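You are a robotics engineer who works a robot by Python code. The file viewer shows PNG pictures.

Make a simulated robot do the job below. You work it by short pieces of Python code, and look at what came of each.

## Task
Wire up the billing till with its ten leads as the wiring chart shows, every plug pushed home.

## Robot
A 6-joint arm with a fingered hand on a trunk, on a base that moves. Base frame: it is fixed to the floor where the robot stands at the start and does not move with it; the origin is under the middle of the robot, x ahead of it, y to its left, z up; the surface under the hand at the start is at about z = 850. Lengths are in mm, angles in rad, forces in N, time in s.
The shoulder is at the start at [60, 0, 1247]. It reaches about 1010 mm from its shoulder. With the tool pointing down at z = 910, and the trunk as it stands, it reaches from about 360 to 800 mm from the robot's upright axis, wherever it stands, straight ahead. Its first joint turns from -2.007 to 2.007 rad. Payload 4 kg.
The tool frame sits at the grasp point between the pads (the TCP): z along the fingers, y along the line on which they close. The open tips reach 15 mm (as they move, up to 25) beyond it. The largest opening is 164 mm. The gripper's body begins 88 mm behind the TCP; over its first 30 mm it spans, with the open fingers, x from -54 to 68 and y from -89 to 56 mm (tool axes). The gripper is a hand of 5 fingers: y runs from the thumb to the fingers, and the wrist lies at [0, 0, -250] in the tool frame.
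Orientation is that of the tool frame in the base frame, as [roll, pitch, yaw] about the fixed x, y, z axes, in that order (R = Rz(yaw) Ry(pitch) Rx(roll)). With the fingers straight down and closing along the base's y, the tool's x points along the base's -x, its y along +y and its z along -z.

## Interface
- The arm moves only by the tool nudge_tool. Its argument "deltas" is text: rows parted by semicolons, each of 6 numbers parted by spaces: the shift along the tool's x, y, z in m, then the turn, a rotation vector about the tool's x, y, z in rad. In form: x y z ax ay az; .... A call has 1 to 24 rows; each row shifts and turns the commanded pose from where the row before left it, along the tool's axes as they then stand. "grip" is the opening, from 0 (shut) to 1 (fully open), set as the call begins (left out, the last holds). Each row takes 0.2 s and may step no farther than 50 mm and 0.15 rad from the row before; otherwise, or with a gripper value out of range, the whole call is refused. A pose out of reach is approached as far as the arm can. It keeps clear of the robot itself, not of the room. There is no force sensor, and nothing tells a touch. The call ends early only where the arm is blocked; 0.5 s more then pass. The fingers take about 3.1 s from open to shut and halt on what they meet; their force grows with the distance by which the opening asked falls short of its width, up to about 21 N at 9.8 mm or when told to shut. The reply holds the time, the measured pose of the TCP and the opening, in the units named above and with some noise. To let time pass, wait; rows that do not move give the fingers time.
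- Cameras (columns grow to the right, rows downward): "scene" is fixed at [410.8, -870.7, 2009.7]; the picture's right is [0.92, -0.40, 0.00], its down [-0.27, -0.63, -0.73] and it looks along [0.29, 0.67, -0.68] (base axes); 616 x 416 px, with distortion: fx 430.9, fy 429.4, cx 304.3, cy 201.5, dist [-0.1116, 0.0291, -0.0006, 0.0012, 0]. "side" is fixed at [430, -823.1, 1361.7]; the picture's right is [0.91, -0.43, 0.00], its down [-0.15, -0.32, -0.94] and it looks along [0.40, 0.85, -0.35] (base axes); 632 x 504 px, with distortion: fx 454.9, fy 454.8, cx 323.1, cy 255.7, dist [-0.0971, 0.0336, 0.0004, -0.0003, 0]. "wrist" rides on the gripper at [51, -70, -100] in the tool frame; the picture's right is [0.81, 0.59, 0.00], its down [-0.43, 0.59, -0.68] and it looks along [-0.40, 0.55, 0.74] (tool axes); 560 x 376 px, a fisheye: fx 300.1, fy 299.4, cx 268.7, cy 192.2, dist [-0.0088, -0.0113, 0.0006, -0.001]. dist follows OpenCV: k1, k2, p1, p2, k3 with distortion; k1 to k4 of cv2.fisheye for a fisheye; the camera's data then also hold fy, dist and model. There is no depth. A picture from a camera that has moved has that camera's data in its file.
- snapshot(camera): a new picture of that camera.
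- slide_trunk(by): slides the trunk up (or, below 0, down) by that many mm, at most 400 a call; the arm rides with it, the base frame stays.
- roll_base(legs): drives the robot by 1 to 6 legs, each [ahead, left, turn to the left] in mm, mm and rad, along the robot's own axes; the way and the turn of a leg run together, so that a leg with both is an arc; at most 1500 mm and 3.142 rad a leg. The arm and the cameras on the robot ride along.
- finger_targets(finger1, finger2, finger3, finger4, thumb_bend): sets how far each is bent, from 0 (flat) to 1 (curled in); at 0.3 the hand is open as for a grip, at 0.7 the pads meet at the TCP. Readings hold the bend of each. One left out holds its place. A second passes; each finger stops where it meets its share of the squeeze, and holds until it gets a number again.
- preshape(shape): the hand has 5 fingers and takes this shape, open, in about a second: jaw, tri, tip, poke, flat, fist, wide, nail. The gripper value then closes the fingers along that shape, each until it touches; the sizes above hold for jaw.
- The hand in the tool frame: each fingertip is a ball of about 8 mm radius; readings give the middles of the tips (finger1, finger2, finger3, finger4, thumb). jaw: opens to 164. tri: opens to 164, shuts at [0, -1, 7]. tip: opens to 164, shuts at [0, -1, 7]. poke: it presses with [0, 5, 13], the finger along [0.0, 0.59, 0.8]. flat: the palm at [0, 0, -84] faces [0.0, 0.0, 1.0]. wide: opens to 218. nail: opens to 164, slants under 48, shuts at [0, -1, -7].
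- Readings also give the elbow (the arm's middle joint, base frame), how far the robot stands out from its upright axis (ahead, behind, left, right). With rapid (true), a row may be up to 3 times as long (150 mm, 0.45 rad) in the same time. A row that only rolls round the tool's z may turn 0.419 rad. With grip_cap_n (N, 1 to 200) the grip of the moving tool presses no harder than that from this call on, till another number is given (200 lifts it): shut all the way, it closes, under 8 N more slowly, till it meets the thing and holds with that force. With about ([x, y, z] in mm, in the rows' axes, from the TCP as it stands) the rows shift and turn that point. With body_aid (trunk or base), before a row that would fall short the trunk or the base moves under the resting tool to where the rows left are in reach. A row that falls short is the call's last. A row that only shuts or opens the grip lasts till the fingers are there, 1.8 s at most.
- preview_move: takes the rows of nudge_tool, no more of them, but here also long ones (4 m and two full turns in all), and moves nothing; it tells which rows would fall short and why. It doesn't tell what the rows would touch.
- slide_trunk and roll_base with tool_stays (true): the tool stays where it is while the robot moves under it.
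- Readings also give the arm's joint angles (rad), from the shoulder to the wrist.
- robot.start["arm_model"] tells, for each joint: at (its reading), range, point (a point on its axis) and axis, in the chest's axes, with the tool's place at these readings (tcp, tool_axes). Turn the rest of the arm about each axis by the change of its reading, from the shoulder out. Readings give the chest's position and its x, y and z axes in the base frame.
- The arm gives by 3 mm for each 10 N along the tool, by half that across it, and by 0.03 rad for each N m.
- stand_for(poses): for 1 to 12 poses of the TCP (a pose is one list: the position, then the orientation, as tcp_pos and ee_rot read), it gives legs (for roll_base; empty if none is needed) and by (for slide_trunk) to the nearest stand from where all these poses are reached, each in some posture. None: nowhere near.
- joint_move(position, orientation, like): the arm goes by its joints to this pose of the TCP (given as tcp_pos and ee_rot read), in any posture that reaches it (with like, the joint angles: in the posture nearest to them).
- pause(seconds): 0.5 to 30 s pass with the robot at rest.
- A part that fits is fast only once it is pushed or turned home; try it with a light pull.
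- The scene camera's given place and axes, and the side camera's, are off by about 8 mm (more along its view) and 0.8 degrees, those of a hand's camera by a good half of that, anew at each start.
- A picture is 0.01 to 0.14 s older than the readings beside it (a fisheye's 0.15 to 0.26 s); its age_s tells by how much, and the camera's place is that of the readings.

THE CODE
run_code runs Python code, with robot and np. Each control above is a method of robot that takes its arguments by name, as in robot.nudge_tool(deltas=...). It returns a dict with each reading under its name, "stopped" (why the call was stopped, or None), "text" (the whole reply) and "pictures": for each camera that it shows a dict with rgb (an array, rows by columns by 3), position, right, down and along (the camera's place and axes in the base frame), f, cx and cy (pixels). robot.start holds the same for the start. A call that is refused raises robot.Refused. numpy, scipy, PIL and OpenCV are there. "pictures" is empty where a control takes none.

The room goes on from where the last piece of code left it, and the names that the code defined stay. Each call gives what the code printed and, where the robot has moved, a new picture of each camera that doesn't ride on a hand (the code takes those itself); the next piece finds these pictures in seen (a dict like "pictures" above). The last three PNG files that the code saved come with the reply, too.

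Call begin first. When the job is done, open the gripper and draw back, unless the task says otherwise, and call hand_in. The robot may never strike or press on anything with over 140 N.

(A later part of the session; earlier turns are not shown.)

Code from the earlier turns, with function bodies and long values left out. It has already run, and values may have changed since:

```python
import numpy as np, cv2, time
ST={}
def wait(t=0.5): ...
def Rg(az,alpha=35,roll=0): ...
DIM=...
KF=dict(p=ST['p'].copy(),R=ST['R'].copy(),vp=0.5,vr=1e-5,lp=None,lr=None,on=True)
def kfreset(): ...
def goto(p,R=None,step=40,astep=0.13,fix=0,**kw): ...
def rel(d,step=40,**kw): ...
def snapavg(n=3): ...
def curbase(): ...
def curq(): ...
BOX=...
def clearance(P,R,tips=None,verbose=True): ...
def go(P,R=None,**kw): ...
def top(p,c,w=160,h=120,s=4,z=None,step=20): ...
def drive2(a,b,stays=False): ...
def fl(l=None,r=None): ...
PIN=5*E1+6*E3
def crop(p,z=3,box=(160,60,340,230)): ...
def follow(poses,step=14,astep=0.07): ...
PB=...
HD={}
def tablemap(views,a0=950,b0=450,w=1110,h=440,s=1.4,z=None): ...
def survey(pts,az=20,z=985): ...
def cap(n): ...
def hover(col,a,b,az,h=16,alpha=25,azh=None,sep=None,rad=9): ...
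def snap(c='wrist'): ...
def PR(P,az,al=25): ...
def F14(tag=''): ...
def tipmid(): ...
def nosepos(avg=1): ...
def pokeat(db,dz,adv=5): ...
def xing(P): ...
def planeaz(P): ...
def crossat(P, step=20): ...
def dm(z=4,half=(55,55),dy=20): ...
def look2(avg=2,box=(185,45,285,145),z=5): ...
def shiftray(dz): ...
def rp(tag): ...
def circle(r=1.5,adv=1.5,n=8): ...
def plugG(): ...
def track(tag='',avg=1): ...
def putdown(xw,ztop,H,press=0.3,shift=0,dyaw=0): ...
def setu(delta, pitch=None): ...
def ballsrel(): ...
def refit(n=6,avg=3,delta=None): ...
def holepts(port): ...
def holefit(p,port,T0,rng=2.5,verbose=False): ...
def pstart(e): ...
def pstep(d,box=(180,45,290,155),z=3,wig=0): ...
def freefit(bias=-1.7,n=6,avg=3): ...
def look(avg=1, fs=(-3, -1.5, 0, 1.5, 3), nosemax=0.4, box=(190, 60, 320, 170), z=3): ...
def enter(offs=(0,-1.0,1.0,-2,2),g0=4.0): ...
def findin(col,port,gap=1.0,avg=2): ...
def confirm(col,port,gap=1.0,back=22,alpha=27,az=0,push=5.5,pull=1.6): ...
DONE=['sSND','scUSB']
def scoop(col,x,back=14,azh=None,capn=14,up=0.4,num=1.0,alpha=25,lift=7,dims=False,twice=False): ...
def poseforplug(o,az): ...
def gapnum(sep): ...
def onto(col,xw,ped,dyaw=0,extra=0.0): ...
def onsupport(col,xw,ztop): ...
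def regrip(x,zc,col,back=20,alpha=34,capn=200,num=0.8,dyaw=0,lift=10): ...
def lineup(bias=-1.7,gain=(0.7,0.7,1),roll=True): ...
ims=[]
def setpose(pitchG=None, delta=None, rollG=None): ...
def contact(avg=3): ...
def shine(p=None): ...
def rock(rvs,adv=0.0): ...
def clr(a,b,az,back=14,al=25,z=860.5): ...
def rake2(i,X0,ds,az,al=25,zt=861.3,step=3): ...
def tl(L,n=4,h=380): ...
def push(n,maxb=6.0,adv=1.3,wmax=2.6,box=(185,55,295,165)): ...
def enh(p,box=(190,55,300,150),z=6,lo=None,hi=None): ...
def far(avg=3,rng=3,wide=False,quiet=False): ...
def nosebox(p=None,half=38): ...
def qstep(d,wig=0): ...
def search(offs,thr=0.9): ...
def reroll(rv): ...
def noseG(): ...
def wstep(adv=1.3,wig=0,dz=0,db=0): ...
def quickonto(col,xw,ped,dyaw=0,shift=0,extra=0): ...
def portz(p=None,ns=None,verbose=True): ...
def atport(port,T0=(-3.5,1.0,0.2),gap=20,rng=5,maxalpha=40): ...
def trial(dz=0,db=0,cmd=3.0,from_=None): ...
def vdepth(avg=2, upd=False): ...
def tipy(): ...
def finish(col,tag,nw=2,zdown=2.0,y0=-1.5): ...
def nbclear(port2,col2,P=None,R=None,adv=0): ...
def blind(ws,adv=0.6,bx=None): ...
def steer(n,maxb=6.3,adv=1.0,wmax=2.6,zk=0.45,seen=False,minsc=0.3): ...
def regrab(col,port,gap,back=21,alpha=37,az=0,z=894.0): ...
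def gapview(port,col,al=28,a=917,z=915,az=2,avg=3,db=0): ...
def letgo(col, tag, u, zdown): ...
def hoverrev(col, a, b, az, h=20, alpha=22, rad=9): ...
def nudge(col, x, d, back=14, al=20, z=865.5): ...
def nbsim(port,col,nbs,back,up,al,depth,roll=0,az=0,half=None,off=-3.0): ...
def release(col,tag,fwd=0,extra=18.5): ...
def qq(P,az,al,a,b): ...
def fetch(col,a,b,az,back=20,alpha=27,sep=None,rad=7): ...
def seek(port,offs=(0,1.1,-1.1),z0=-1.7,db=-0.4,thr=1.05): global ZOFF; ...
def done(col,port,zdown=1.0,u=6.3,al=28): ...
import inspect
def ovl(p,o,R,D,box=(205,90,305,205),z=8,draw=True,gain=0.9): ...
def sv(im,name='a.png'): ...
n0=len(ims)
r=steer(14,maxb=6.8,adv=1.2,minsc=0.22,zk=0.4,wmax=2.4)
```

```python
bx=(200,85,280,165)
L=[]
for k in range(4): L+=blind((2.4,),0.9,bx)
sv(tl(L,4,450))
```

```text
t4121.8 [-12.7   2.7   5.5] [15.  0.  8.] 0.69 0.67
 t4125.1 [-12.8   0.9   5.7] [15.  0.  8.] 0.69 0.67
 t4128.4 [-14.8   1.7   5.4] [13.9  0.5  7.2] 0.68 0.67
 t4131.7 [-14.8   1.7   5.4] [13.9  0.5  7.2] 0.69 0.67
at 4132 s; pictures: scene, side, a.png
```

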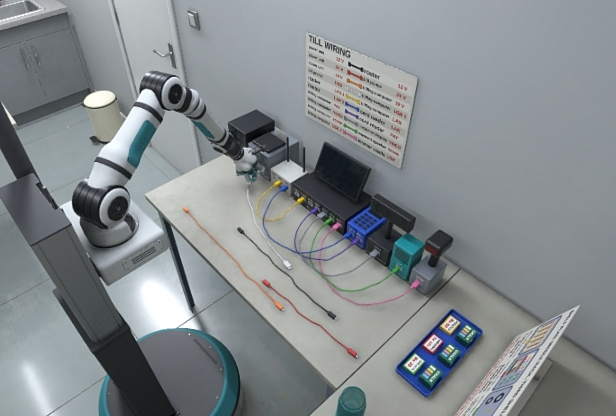

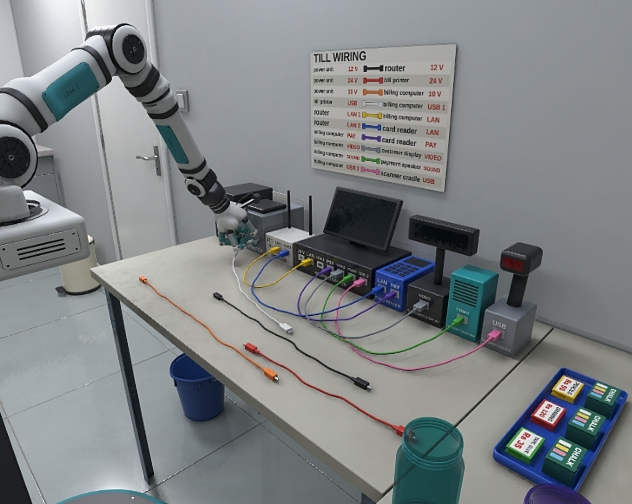

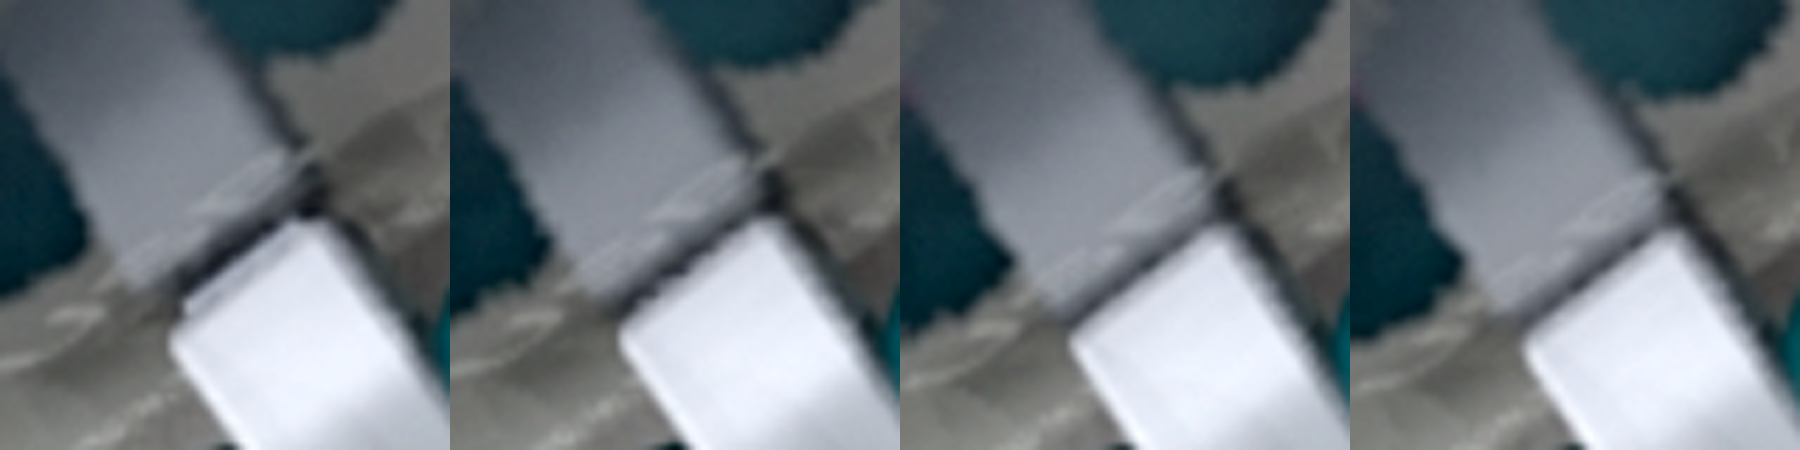

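```python
L=done('white','prUSB',u=5.3,al=30)
print(DONE)
sv(tl(L,3,500))
```

```text
t4141.9 [-13.    2.    5.5] [15.6 -0.2  6.9] 0.69 0.67
tipy -1.1
open t4145.7 [-17.2  -4.7   5.8] [16.9 -4.8  5.5] 0.65 0.65
['sSND', 'scUSB', 'purpleR', 'cUSB2', 'cPAY', 'cSND', 'crLAN', 'dVID', 'cVID', 'cLAN', 'roL2', 'roL1', 'prUSB']
prUSB k -0.12 clear 12; ['sSND', 'scUSB', 'purpleR', 'cUSB2', 'cPAY', 'cSND', 'crLAN', 'dVID', 'cVID', 'cLAN', 'roL2', 'roL1', 'prUSB']
at 4153 s; pictures: scene, side, a.png
```

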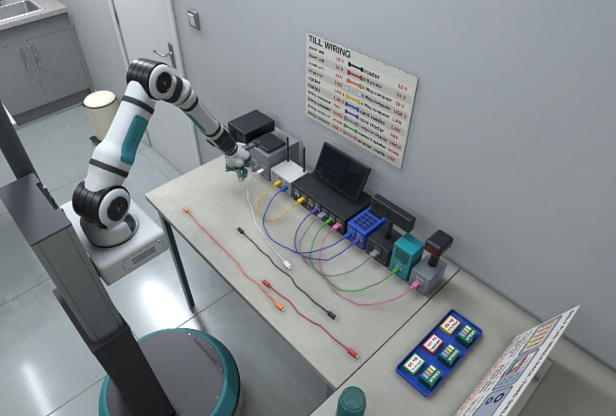

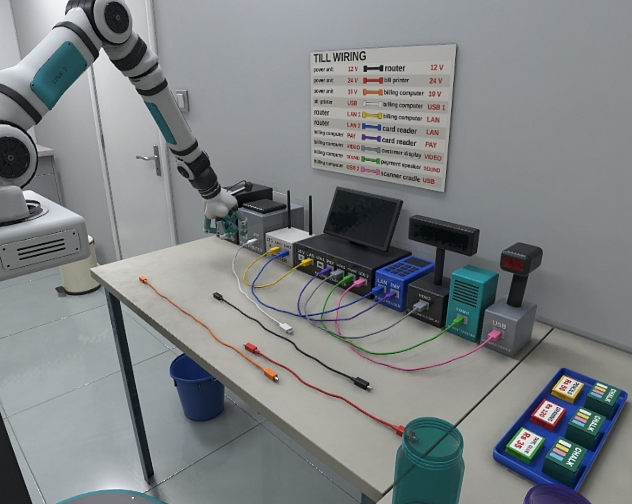

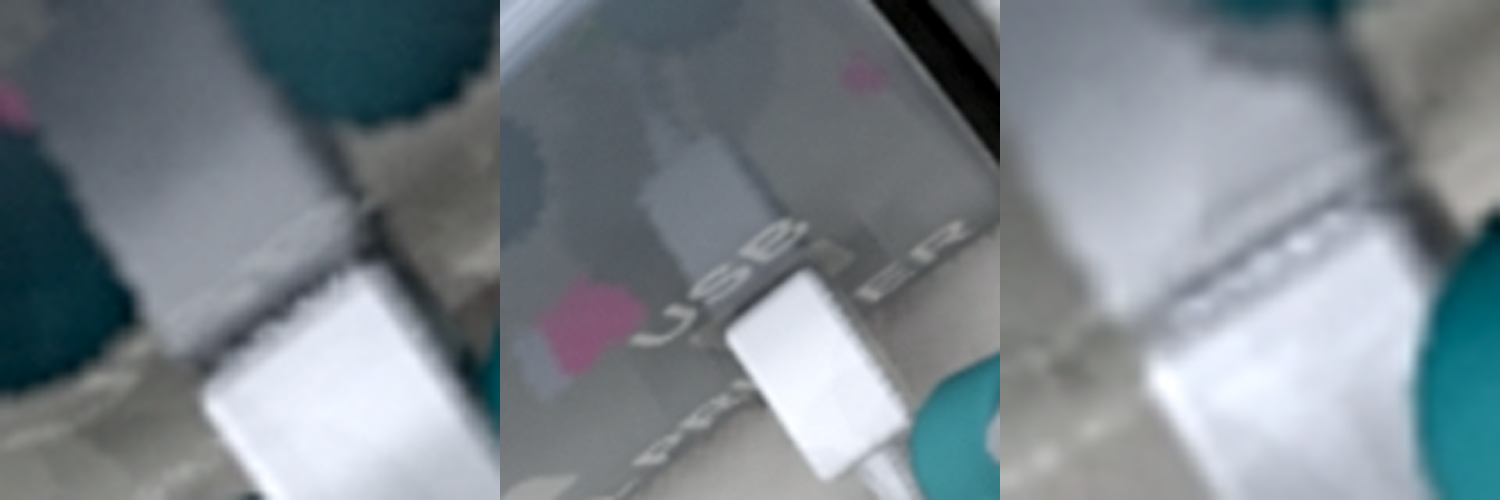

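```python
print(KF['p'],HD['T'])
v=gapnum(12); fl(v,v); wait(1); F14()
R=Rg(0,30,0); P=np.array([886,PB['prUSB']+1,912.]); go(P,R,step=10); wait()
p=snapavg(3); sv(cv2.resize(p['rgb'],None,fx=2.5,fy=2.5,interpolation=cv2.INTER_CUBIC))
```

```text
[864.47 186.76 943.44] [-6.   -0.23 -1.7 ]
 t4155.3 [-7.5 -2.9  7.1] [ 8.8 -2.5  6.8] 0.7 0.7
at 4158 s; pictures: scene, side, a.png
```

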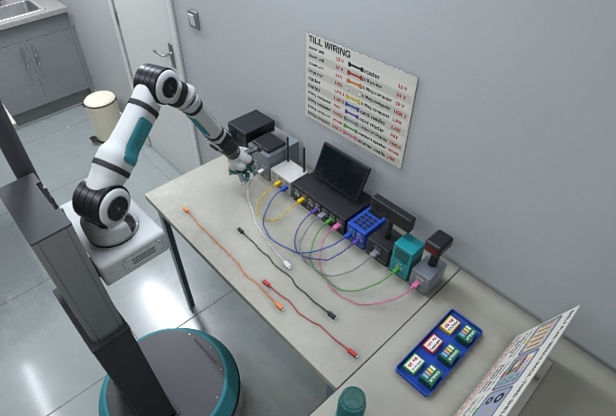

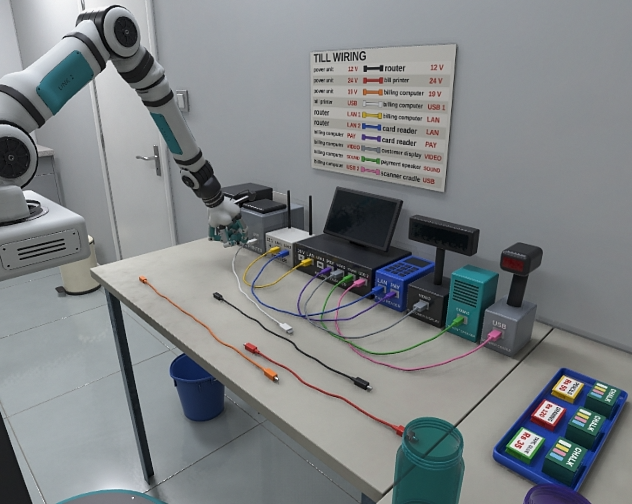

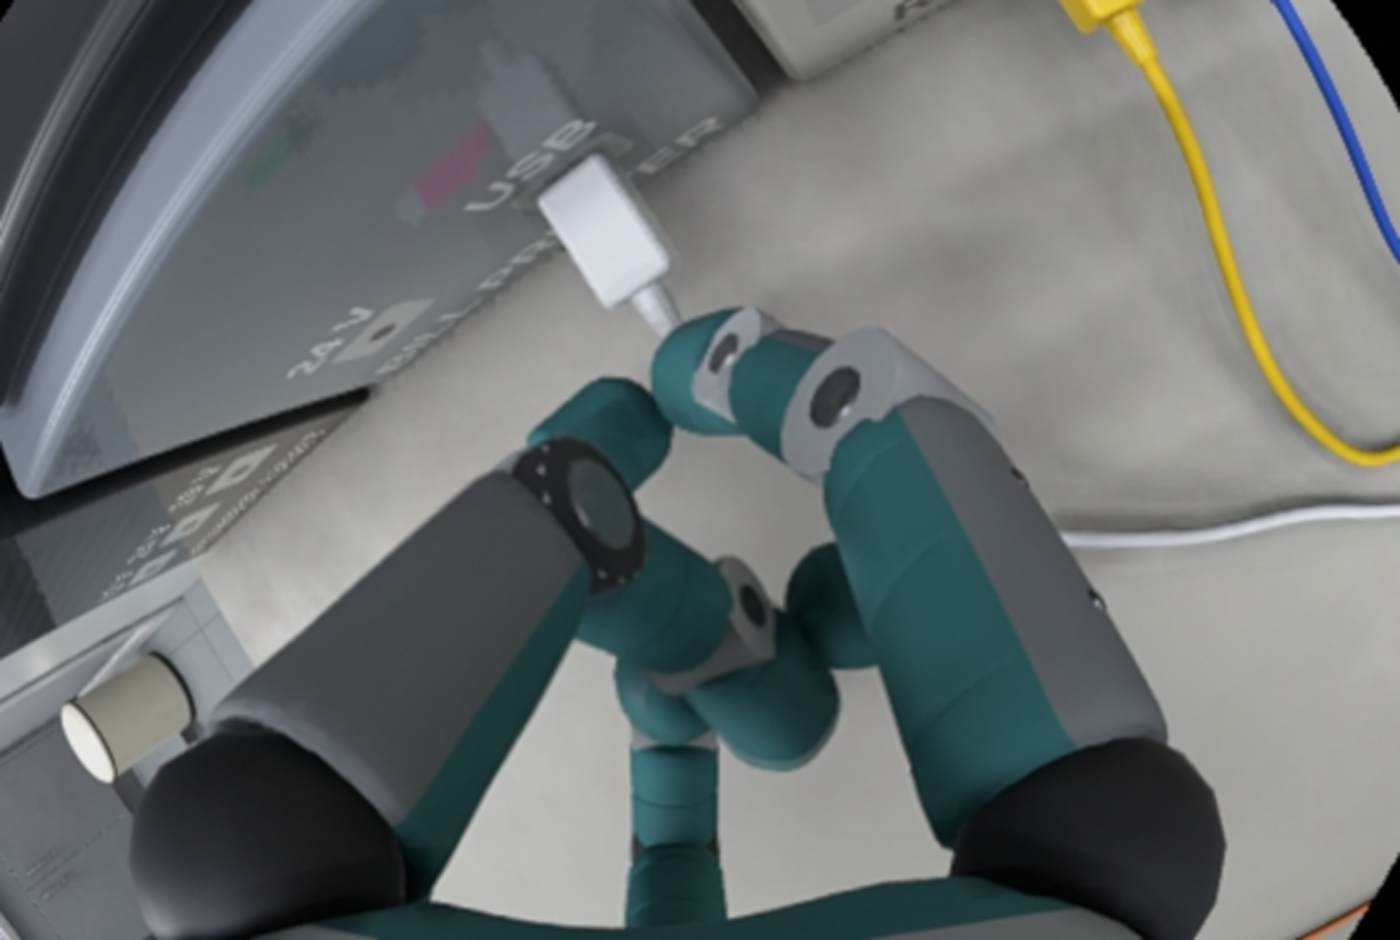

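```python
HD['T']=np.array([-3.4,1.2,-1.7])
v=gapnum(31); fl(v,v); wait(1); F14()
def behind(col,port,alpha=30,az=0,z=893.5,clear=6,sep=None):
    KF['on']=True; D=DIM[col]
    ow=findin(col,port,1.0); R=Rg(az,alpha,0); C=ow-[D[0]+8+clear,0,0]; C[2]=z
    x=C-R@tipmid()
    goto(x+[0,0,10],R,step=5,astep=0.05); wait(); ow=findin(col,port,1.0); C=ow-[D[0]+8+clear,0,0]; C[2]=z; C[1]-=0.8; x=C-R@tipmid()
    goto(x,R,step=3,fix=1); wait(); ow=findin(col,port,1.0); print('balls',ballsrel())
behind('white','prUSB')
p=snapavg(3); sv(enh(p,box=(180,50,320,200),z=6))
```

```text
t4160.3 [-15.9  -5.1   7.8] [15.2 -5.1  6.7] 0.66 0.66
plug front at [932.4 188.3 891.9] sc 0.37
plug front at [932.  188.5 892.9] sc 0.40
plug front at [931.6 188.  893.8] sc 0.41
balls [-40.2   0.7  -0.1]
at 4166 s; pictures: scene, side, a.png
```

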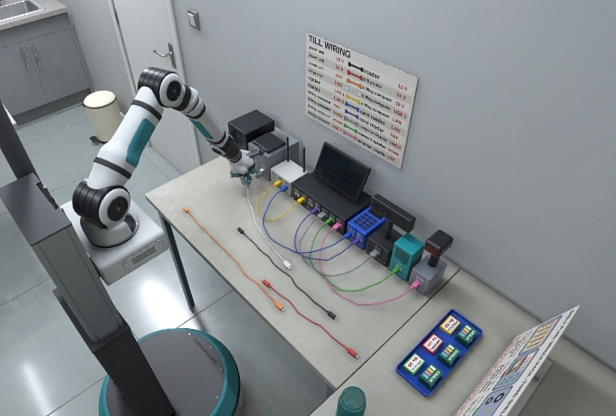

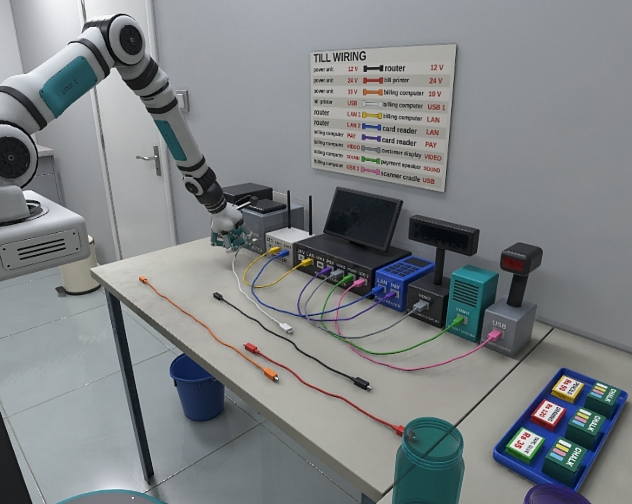

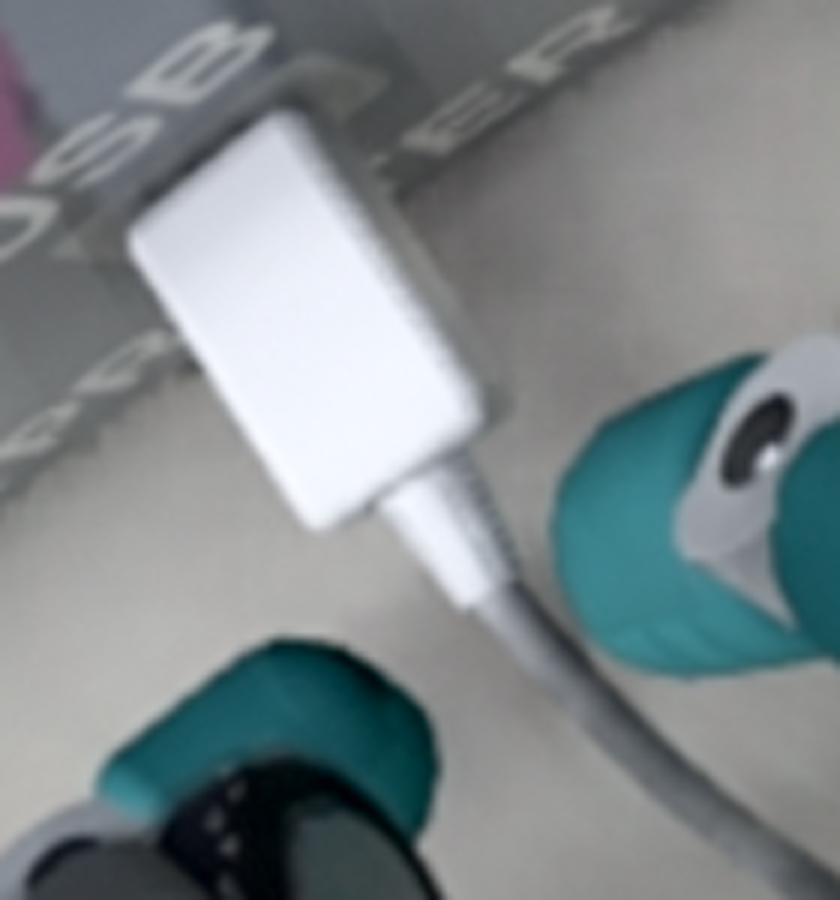

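```python
rel([0,-1.9,0]); cap(200); v=gapnum(23); fl(v,v); wait(1); F14()
KF['on']=False
L=[enh(snapavg(2),box=(180,50,320,200),z=4)]
ty0=tipy()
for d in ([5,0,0],[3,0,0.5],[3,0,0.8],[2.5,0,0.8]):
    rel(d,step=2); wait(); F14(); L.append(enh(snapavg(2),box=(180,50,320,200),z=4))
sv(tl(L,3,600))
```

```text
t4168.7 [-11.2  -4.4   6.9] [11.5 -3.9  7. ] 0.68 0.68
 t4170.7 [-11.2  -4.4   6.9] [11.5 -3.9  7. ] 0.68 0.68
 t4172.6 [-11.2  -4.4   6.9] [11.5 -3.9  7. ] 0.68 0.68
 t4174.2 [-11.2  -4.4   6.9] [10.9 -3.7  6.6] 0.68 0.68
 t4176.1 [-10.7  -5.    5.7] [11.9 -3.8  5.6] 0.69 0.68
at 4177 s; pictures: scene, side, a.png
```

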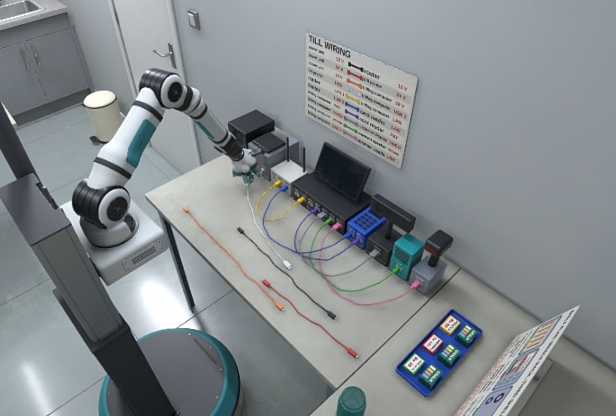

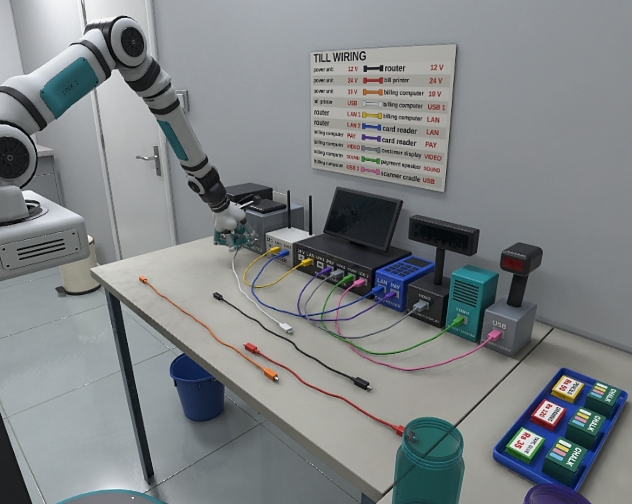

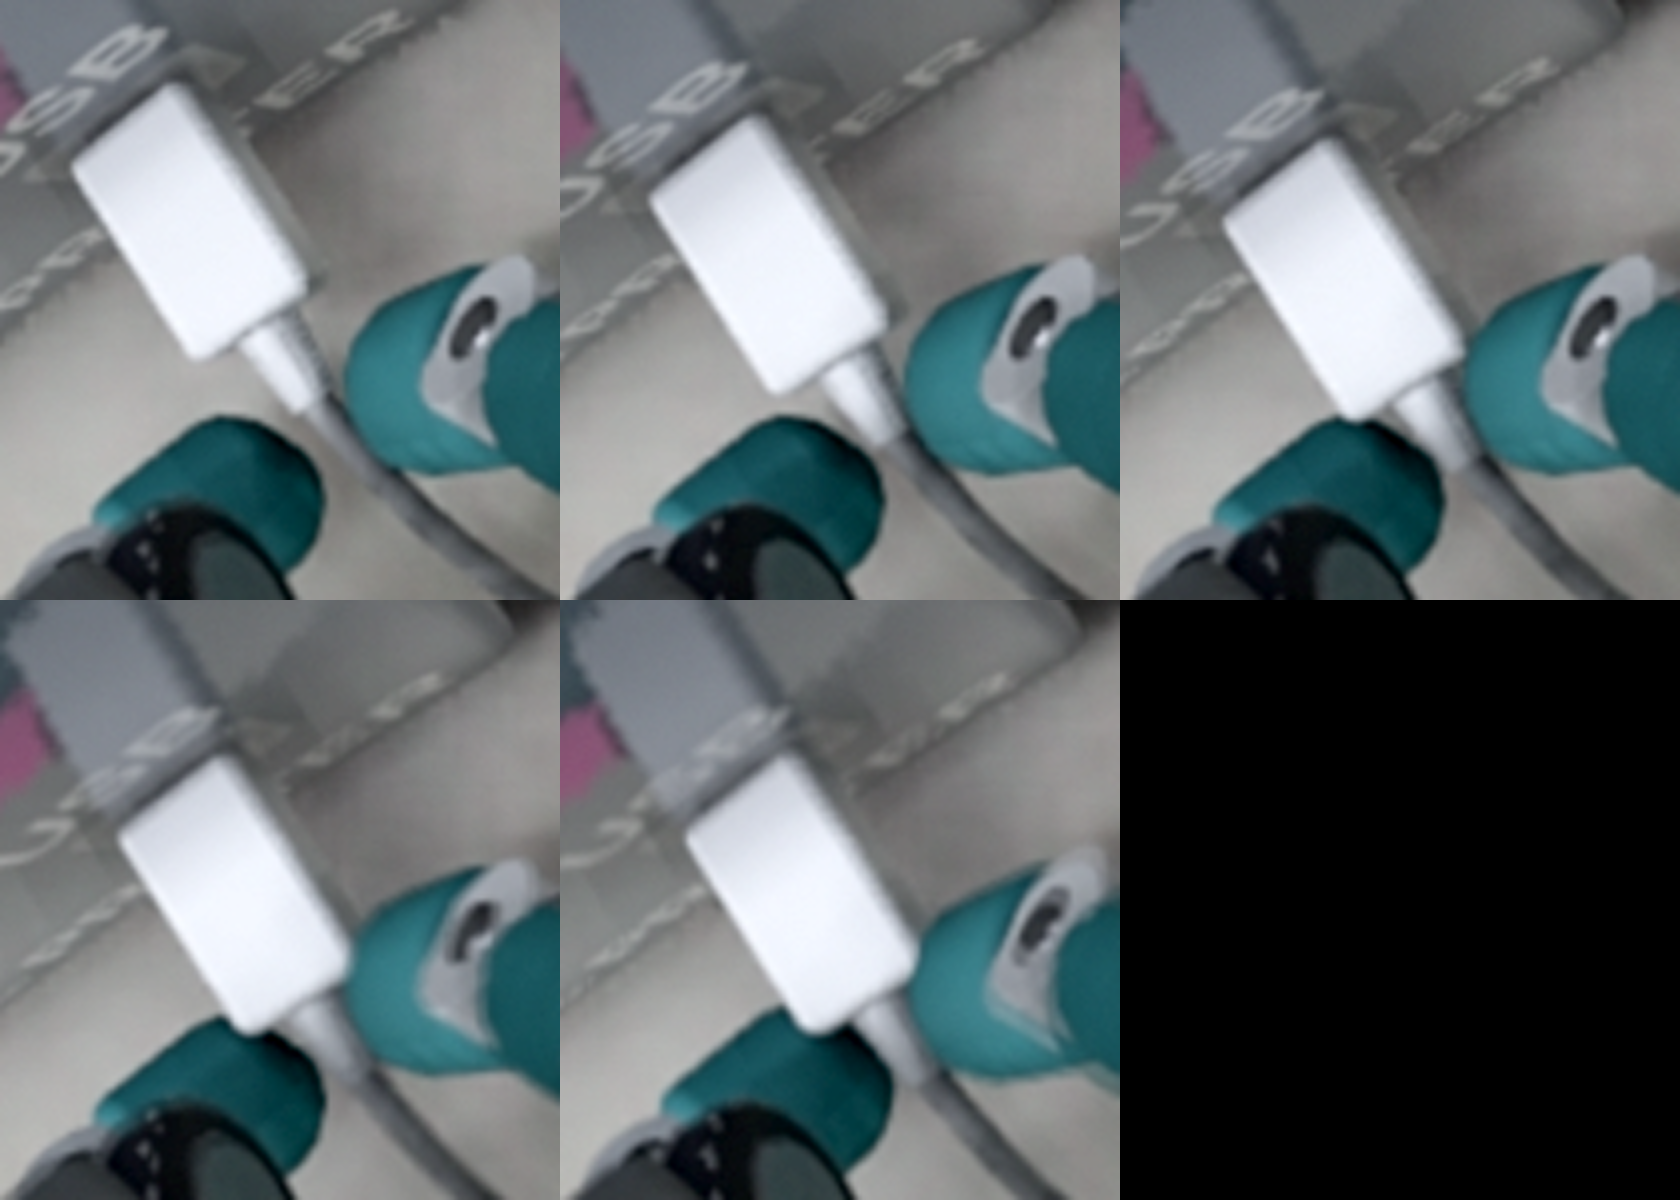

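```python
L=[]
print(np.array(ST['r']['tcp_pos']).round(1),KF['p'].round(1))
for d in ([2,0,0.3],[2,0,0.3]):
    rel(d,step=2); wait(); F14(); print(np.array(ST['r']['tcp_pos']).round(1),KF['p'].round(1)); L.append(enh(snapavg(2),box=(180,50,320,200),z=4))
rel([-14,0,-2],step=3); wait(); print(np.array(ST['r']['tcp_pos']).round(1),KF['p'].round(1)); v=gapnum(33); fl(v,v); rel([-3,0,20],step=5); KF['on']=True; wait(); kfreset()
L.append(gapview('prUSB','white',al=30)); L.append(gapview('prUSB','white',al=25,a=919,z=916))
sv(tl(L,4,450))
```

```text
[781.7 470.7 898. ] [897.  185.8 899.3]
 t4177.7 [-10.2  -3.8   5.7] [12.4 -3.   5.4] 0.69 0.69
[782.3 471.4 898.2] [899.  185.8 899.6]
 t4179.5 [-15.2  -7.4   8.4] [8.2 1.9 4.4] 0.65 0.7
[787.9 471.9 898.7] [901.  185.8 899.9]
[775.8 468.4 897.6] [887.  185.8 897.9]
prUSB k -0.11 clear 10; prUSB k -0.03 clear 8;
at 4189 s; pictures: scene, side, a.png
```

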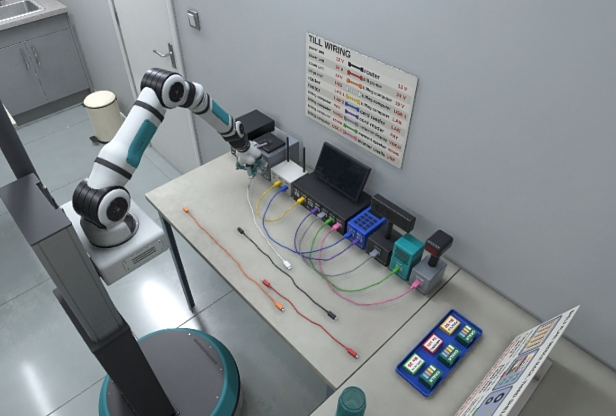

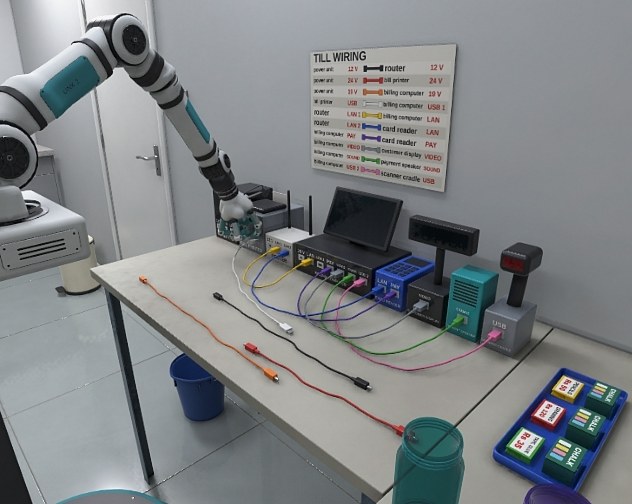

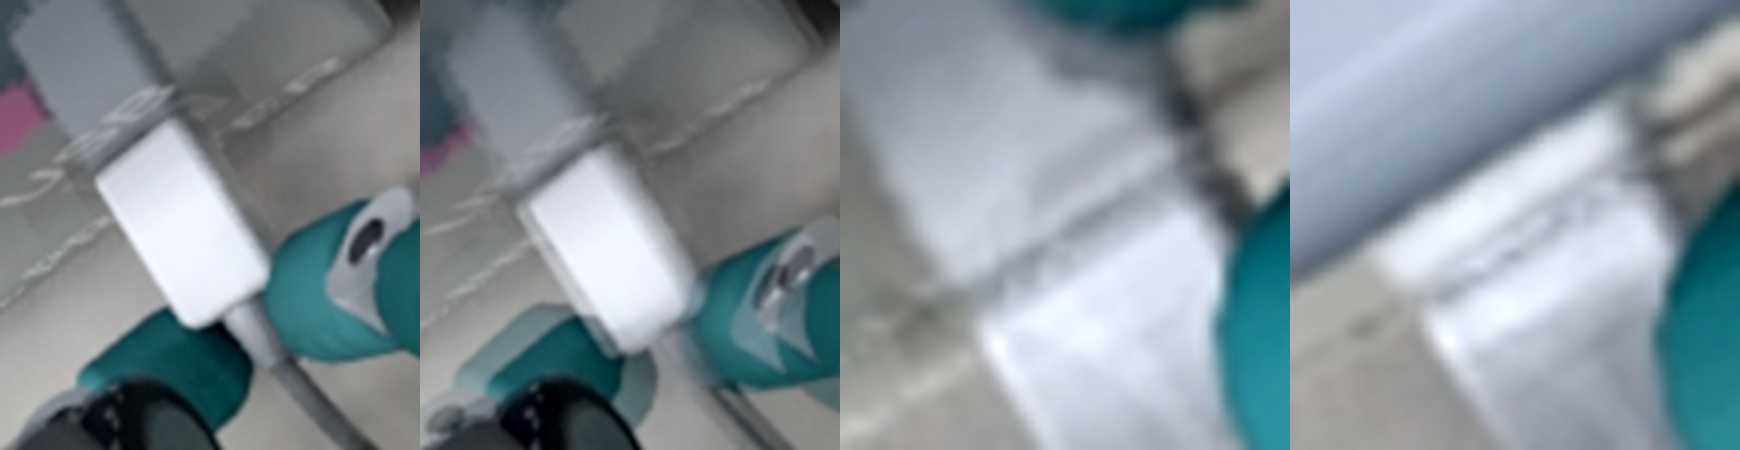

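```python
rel([-50,0,25],step=12)
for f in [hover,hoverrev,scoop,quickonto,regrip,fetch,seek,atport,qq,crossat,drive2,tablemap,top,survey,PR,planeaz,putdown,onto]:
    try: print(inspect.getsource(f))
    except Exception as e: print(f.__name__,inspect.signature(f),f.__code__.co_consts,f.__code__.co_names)
```

```text
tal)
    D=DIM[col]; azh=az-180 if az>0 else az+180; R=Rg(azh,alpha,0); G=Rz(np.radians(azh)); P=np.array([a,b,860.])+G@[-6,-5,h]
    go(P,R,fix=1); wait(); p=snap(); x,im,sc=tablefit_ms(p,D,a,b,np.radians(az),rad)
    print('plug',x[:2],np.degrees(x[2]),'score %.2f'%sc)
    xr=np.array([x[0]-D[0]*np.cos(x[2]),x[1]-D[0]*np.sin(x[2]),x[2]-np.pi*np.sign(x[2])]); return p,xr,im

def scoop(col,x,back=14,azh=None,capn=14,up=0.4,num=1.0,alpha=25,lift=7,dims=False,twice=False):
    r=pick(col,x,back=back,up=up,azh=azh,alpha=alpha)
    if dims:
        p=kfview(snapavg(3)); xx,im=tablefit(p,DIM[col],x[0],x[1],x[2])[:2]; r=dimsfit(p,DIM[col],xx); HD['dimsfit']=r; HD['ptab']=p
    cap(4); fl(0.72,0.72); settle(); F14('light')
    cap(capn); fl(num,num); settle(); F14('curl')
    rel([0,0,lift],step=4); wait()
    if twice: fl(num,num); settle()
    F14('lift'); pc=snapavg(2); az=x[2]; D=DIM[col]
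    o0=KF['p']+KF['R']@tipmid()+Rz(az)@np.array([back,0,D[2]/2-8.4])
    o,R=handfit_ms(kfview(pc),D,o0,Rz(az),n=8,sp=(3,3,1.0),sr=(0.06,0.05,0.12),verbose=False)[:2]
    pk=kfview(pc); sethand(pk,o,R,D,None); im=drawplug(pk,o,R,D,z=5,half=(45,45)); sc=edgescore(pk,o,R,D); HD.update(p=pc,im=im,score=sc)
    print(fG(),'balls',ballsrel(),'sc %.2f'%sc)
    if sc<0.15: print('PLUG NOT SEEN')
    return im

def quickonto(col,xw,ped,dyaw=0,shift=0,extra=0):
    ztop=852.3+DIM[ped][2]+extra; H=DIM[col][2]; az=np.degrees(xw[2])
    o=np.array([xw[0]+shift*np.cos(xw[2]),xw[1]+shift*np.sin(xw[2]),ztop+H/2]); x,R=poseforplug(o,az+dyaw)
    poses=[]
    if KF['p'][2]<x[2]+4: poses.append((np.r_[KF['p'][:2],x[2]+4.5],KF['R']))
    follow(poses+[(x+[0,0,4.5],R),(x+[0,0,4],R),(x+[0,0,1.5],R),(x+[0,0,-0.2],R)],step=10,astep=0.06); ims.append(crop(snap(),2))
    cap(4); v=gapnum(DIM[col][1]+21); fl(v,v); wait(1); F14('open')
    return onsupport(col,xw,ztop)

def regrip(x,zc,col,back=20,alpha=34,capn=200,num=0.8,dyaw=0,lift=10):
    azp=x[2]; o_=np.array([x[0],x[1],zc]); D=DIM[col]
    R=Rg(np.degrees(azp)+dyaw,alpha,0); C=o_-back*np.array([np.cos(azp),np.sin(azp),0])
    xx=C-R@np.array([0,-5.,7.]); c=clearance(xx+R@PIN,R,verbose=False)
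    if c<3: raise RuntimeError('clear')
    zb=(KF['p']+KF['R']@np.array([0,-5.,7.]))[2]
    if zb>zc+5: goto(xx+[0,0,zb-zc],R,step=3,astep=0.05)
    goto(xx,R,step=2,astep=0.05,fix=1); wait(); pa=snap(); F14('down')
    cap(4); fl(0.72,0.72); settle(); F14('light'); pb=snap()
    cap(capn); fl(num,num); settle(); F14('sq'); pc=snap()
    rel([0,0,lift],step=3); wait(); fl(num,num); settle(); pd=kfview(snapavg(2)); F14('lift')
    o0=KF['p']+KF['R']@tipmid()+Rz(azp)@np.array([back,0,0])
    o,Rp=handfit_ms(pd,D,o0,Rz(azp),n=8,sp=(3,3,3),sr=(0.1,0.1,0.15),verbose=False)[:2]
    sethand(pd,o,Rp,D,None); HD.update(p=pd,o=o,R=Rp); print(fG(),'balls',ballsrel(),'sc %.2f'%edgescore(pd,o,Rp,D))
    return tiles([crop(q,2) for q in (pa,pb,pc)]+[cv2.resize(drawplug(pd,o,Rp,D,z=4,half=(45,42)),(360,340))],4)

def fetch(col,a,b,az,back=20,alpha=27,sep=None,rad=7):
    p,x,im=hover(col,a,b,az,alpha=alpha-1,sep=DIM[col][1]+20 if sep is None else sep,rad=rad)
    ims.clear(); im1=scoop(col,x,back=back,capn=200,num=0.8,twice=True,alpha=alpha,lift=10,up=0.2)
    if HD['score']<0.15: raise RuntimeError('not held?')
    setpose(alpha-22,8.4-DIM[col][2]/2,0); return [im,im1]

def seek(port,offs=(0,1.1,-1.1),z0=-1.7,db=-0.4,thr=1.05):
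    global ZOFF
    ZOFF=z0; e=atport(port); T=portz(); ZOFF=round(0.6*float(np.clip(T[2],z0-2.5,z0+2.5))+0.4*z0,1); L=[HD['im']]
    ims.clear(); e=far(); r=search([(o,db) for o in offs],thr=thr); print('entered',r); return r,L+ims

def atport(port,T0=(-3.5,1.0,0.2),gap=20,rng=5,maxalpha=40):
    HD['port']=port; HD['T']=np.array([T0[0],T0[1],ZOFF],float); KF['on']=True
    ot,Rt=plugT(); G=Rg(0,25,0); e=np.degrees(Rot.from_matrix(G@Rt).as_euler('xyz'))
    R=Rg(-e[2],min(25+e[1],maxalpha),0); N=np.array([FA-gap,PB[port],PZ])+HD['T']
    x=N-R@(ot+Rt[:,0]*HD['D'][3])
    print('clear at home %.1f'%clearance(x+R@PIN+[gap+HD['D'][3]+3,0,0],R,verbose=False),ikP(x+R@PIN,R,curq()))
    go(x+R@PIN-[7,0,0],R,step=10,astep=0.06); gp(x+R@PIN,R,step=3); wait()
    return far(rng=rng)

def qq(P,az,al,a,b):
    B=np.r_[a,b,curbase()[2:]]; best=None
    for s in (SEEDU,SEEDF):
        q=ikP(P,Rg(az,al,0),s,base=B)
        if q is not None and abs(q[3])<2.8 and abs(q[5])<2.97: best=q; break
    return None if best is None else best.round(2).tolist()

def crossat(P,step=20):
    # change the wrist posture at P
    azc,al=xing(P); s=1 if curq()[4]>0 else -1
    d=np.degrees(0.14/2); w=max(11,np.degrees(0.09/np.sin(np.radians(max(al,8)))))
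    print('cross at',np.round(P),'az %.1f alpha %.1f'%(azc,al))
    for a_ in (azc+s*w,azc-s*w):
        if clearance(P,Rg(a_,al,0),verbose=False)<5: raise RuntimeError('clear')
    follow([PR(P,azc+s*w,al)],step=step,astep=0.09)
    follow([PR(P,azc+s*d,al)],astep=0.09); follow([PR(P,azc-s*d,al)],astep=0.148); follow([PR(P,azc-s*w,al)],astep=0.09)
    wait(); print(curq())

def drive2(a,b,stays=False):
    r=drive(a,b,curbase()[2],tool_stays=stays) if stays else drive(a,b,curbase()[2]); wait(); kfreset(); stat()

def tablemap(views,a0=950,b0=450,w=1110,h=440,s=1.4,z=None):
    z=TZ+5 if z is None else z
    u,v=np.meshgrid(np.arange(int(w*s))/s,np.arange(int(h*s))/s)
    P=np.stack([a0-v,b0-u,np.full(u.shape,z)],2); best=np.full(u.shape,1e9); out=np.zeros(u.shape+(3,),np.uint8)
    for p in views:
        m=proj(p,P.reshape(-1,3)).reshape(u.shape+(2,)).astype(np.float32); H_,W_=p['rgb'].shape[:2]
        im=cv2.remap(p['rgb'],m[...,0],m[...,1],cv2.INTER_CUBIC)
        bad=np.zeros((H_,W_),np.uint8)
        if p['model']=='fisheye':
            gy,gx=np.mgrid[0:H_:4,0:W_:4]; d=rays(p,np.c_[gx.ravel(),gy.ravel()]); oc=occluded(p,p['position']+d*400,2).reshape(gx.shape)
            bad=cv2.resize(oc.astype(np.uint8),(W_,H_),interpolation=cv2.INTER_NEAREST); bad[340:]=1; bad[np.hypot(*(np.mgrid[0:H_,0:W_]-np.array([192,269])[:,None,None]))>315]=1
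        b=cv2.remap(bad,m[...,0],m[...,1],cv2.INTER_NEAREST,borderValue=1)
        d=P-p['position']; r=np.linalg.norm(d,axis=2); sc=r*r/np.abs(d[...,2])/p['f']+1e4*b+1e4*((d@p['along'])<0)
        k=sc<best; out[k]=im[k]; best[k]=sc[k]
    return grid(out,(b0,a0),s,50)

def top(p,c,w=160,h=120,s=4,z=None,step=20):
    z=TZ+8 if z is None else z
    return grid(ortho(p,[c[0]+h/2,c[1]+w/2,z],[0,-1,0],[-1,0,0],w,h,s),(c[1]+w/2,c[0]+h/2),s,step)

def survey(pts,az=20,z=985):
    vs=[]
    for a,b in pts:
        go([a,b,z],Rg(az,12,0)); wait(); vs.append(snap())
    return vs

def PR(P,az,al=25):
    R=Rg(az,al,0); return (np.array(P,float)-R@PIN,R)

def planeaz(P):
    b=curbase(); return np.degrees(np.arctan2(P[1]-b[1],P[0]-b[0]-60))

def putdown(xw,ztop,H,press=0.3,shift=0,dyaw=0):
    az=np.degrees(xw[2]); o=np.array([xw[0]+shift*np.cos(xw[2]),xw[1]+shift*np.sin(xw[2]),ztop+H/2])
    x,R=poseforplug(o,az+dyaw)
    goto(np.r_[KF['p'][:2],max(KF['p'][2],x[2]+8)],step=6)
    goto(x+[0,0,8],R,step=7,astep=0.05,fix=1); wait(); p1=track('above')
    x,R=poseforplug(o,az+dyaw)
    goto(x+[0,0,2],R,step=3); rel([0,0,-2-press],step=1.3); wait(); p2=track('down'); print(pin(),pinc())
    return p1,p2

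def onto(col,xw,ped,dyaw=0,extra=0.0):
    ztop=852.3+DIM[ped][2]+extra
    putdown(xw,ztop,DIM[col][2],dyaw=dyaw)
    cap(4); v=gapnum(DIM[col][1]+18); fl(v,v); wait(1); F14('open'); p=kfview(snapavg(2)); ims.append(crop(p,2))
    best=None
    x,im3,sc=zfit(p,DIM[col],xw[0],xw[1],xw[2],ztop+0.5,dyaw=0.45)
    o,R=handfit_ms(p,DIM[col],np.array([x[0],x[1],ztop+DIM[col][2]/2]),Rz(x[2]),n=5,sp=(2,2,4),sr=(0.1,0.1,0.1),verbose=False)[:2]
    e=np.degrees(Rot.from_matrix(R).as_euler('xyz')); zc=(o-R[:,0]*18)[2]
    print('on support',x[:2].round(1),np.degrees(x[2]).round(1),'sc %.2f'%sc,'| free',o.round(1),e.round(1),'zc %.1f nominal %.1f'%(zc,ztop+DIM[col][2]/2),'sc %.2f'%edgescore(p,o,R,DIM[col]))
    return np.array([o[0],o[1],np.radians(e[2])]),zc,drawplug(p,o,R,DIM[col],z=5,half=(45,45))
at 4191 s; pictures: scene, side
```

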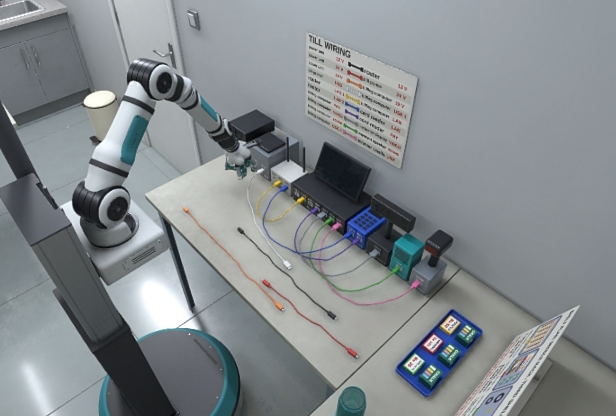

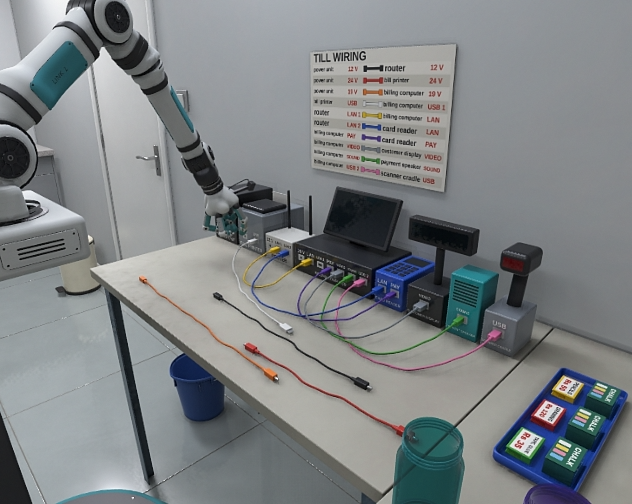

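```python
v=gapnum(36); fl(v,v)
vs=[]
follow([PR([790,150,985],-20,15)],step=20,astep=0.09); wait(); vs.append(snap())
for P,az in [((690,130,985),-50),((660,-30,985),-70),((660,-190,985),-80),((650,-340,985),-90)]:
    print(qq(P,az,12,*curbase()[:2]))
    follow([PR(P,az,12)],step=22,astep=0.09); wait(); vs.append(snap())
sv(tablemap(vs))
```

```text
[-0.38, 0.44, 2.16, 2.73, -0.53, 1.64]
[-0.03, 0.35, 2.31, 2.68, -0.47, 1.7]
[0.36, 0.4, 2.21, 2.72, -0.46, 1.44]
[0.66, 0.53, 1.99, 2.8, -0.53, 1.23]
at 4204 s; pictures: scene, side, a.png
```

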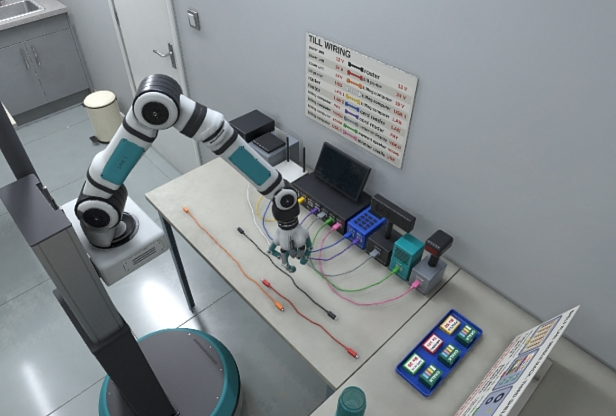

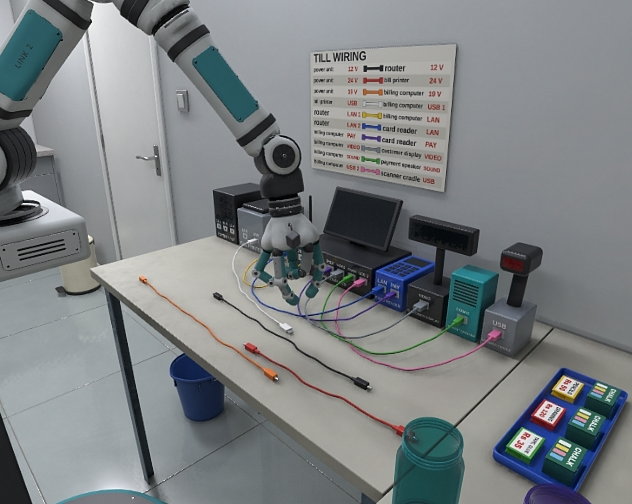

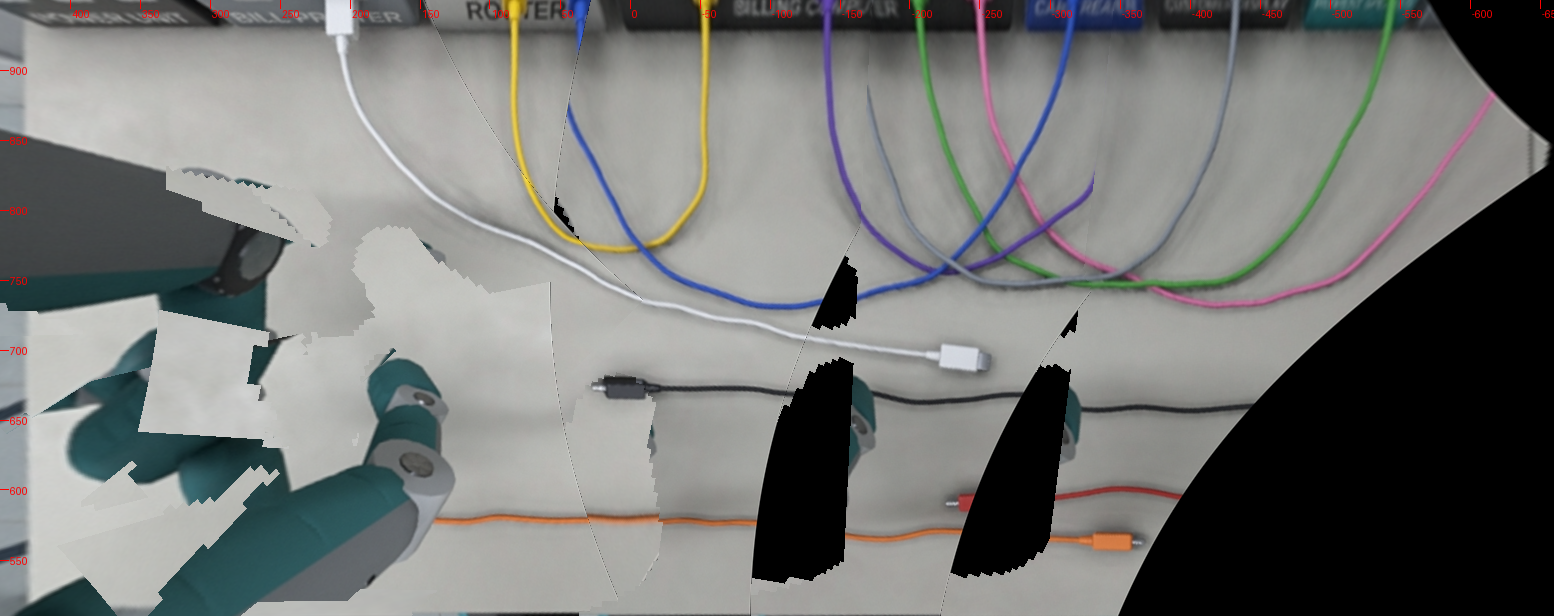

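```python
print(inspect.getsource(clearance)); print(BOX if len(str(BOX))<2500 else 'long')
for port in ('pu12','pu24','pu19','pr24','ro12','c19','cUSB1'):
    out=[]
    for al in (28,30,32,34,36):
        row=[]
        for back in (20,23):
            R=Rg(0,al,0); C=np.array([933.5-back+5,PB[port]+1,893.5]); x=C-R@np.array([0,-2.,7.])
            row.append(round(float(clearance(x+R@PIN,R,verbose=False)),1))
        out.append((al,row))
    print(port,out)
```

```text
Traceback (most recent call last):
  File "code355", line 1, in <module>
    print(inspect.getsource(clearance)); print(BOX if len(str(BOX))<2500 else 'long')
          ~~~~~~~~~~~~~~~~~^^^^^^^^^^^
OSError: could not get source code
at 4204 s; pictures: none, as the robot has not moved
```

```python
print(BOX if len(str(BOX))<2500 else 'long')
for port in ('pu12','pu24','pu19','pr24','ro12','c19','cUSB1'):
    out=[]
    for al in (28,30,32,34,36):
        row=[]
        for back in (20,23):
            R=Rg(0,al,0); C=np.array([933.5-back+5,PB[port]+1,893.5]); x=C-R@np.array([0,-2.,7.])
            row.append(round(float(clearance(x+R@PIN,R,verbose=False)),1))
        out.append((al,row))
    print(port,out)
```

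```text
{'pu': (937, 1090, 296, 425, 1020), 'pr': (937, 1090, 151, 286, 981), 'prlid': (946, 1090, 160, 276, 995), 'paper': (1000, 1090, 180, 265, 1040), 'ro': (937, 1030, 13, 142, 932), 'ant': (1010, 1030, 20, 135, 1052), 'comp': (937, 1090, -273, 3, 934), 'mon': (1020, 1090, -250, -22, 1080), 'cr': (937, 1060, -366, -287, 936), 'dbase': (937, 1030, -471, -382, 932), 'dpole': (970, 1000, -440, -412, 1030), 'dhead': (964, 1005, -512, -345, 1078, 1012), 'spk': (937, 1020, -557, -486, 993), 'sc': (937, 1030, -638, -566, 934), 'scpole': (965, 1005, -618, -586, 1030), 'schead': (946, 1020, -634, -572, 1068, 1012), 'bottle': (370, 500, -810, -690, 1040)}
pu12 [(28, [-7.0, -4.8]), (30, [-3.2, -0.7]), (32, [0.9, 3.6]), (34, [5.2, 8.0]), (36, [6.8, 9.8])]
pu24 [(28, [-7.0, -4.8]), (30, [-3.2, -0.7]), (32, [0.9, 3.6]), (34, [5.2, 8.0]), (36, [6.8, 9.8])]
pu19 [(28, [6.5, 9.5]), (30, [6.6, 9.6]), (32, [6.6, 9.6]), (34, [6.7, 9.7]), (36, [6.8, 9.8])]
pr24 [(28, [6.5, 9.5]), (30, [6.6, 9.6]), (32, [6.6, 9.6]), (34, [6.7, 9.7]), (36, [6.8, 9.8])]
ro12 [(28, [6.5, 9.5]), (30, [6.6, 9.6]), (32, [6.6, 9.6]), (34, [6.7, 9.7]), (36, [6.8, 9.8])]
c19 [(28, [6.5, 9.5]), (30, [6.6, 9.6]), (32, [6.6, 9.6]), (34, [6.7, 9.7]), (36, [6.8, 9.8])]
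cUSB1 [(28, [6.5, 9.5]), (30, [6.6, 9.6]), (32, [6.6, 9.6]), (34, [6.7, 9.7]), (36, [6.8, 9.8])]
at 4204 s; pictures: none, as the robot has not moved
```

```python
follow([PR((700,-150,985),-60,15),PR((780,-10,970),-25,18)],step=22,astep=0.09); wait()
crossat((790,0,960))
print(qq((673,-10,880),89,29,*curbase()[:2]))
follow([PR((720,0,950),55,22),PR((676,-13,915),89,28)],step=18,astep=0.09); wait(); print(curq())
p,x,im=hover('black',673,16,89,alpha=28,sep=31,rad=7)
sv(tl([im,crop(p,2)],2,500))
```

```text
cross at [790   0 960] az 0.1 alpha 24.9
[0.1  0.53 2.17 1.36 0.11 1.53]
[0.36, 0.79, 2.06, 0.86, 0.65, 0.47]
[0.36 0.69 2.08 0.77 0.69 0.57]
gap 0.661 [  5.3 -16.8   6.2   4.1  15.4   7.3]
plug [672.38  13.66] 89.29826232943726 score 0.52
at 4222 s; pictures: scene, side, a.png
```

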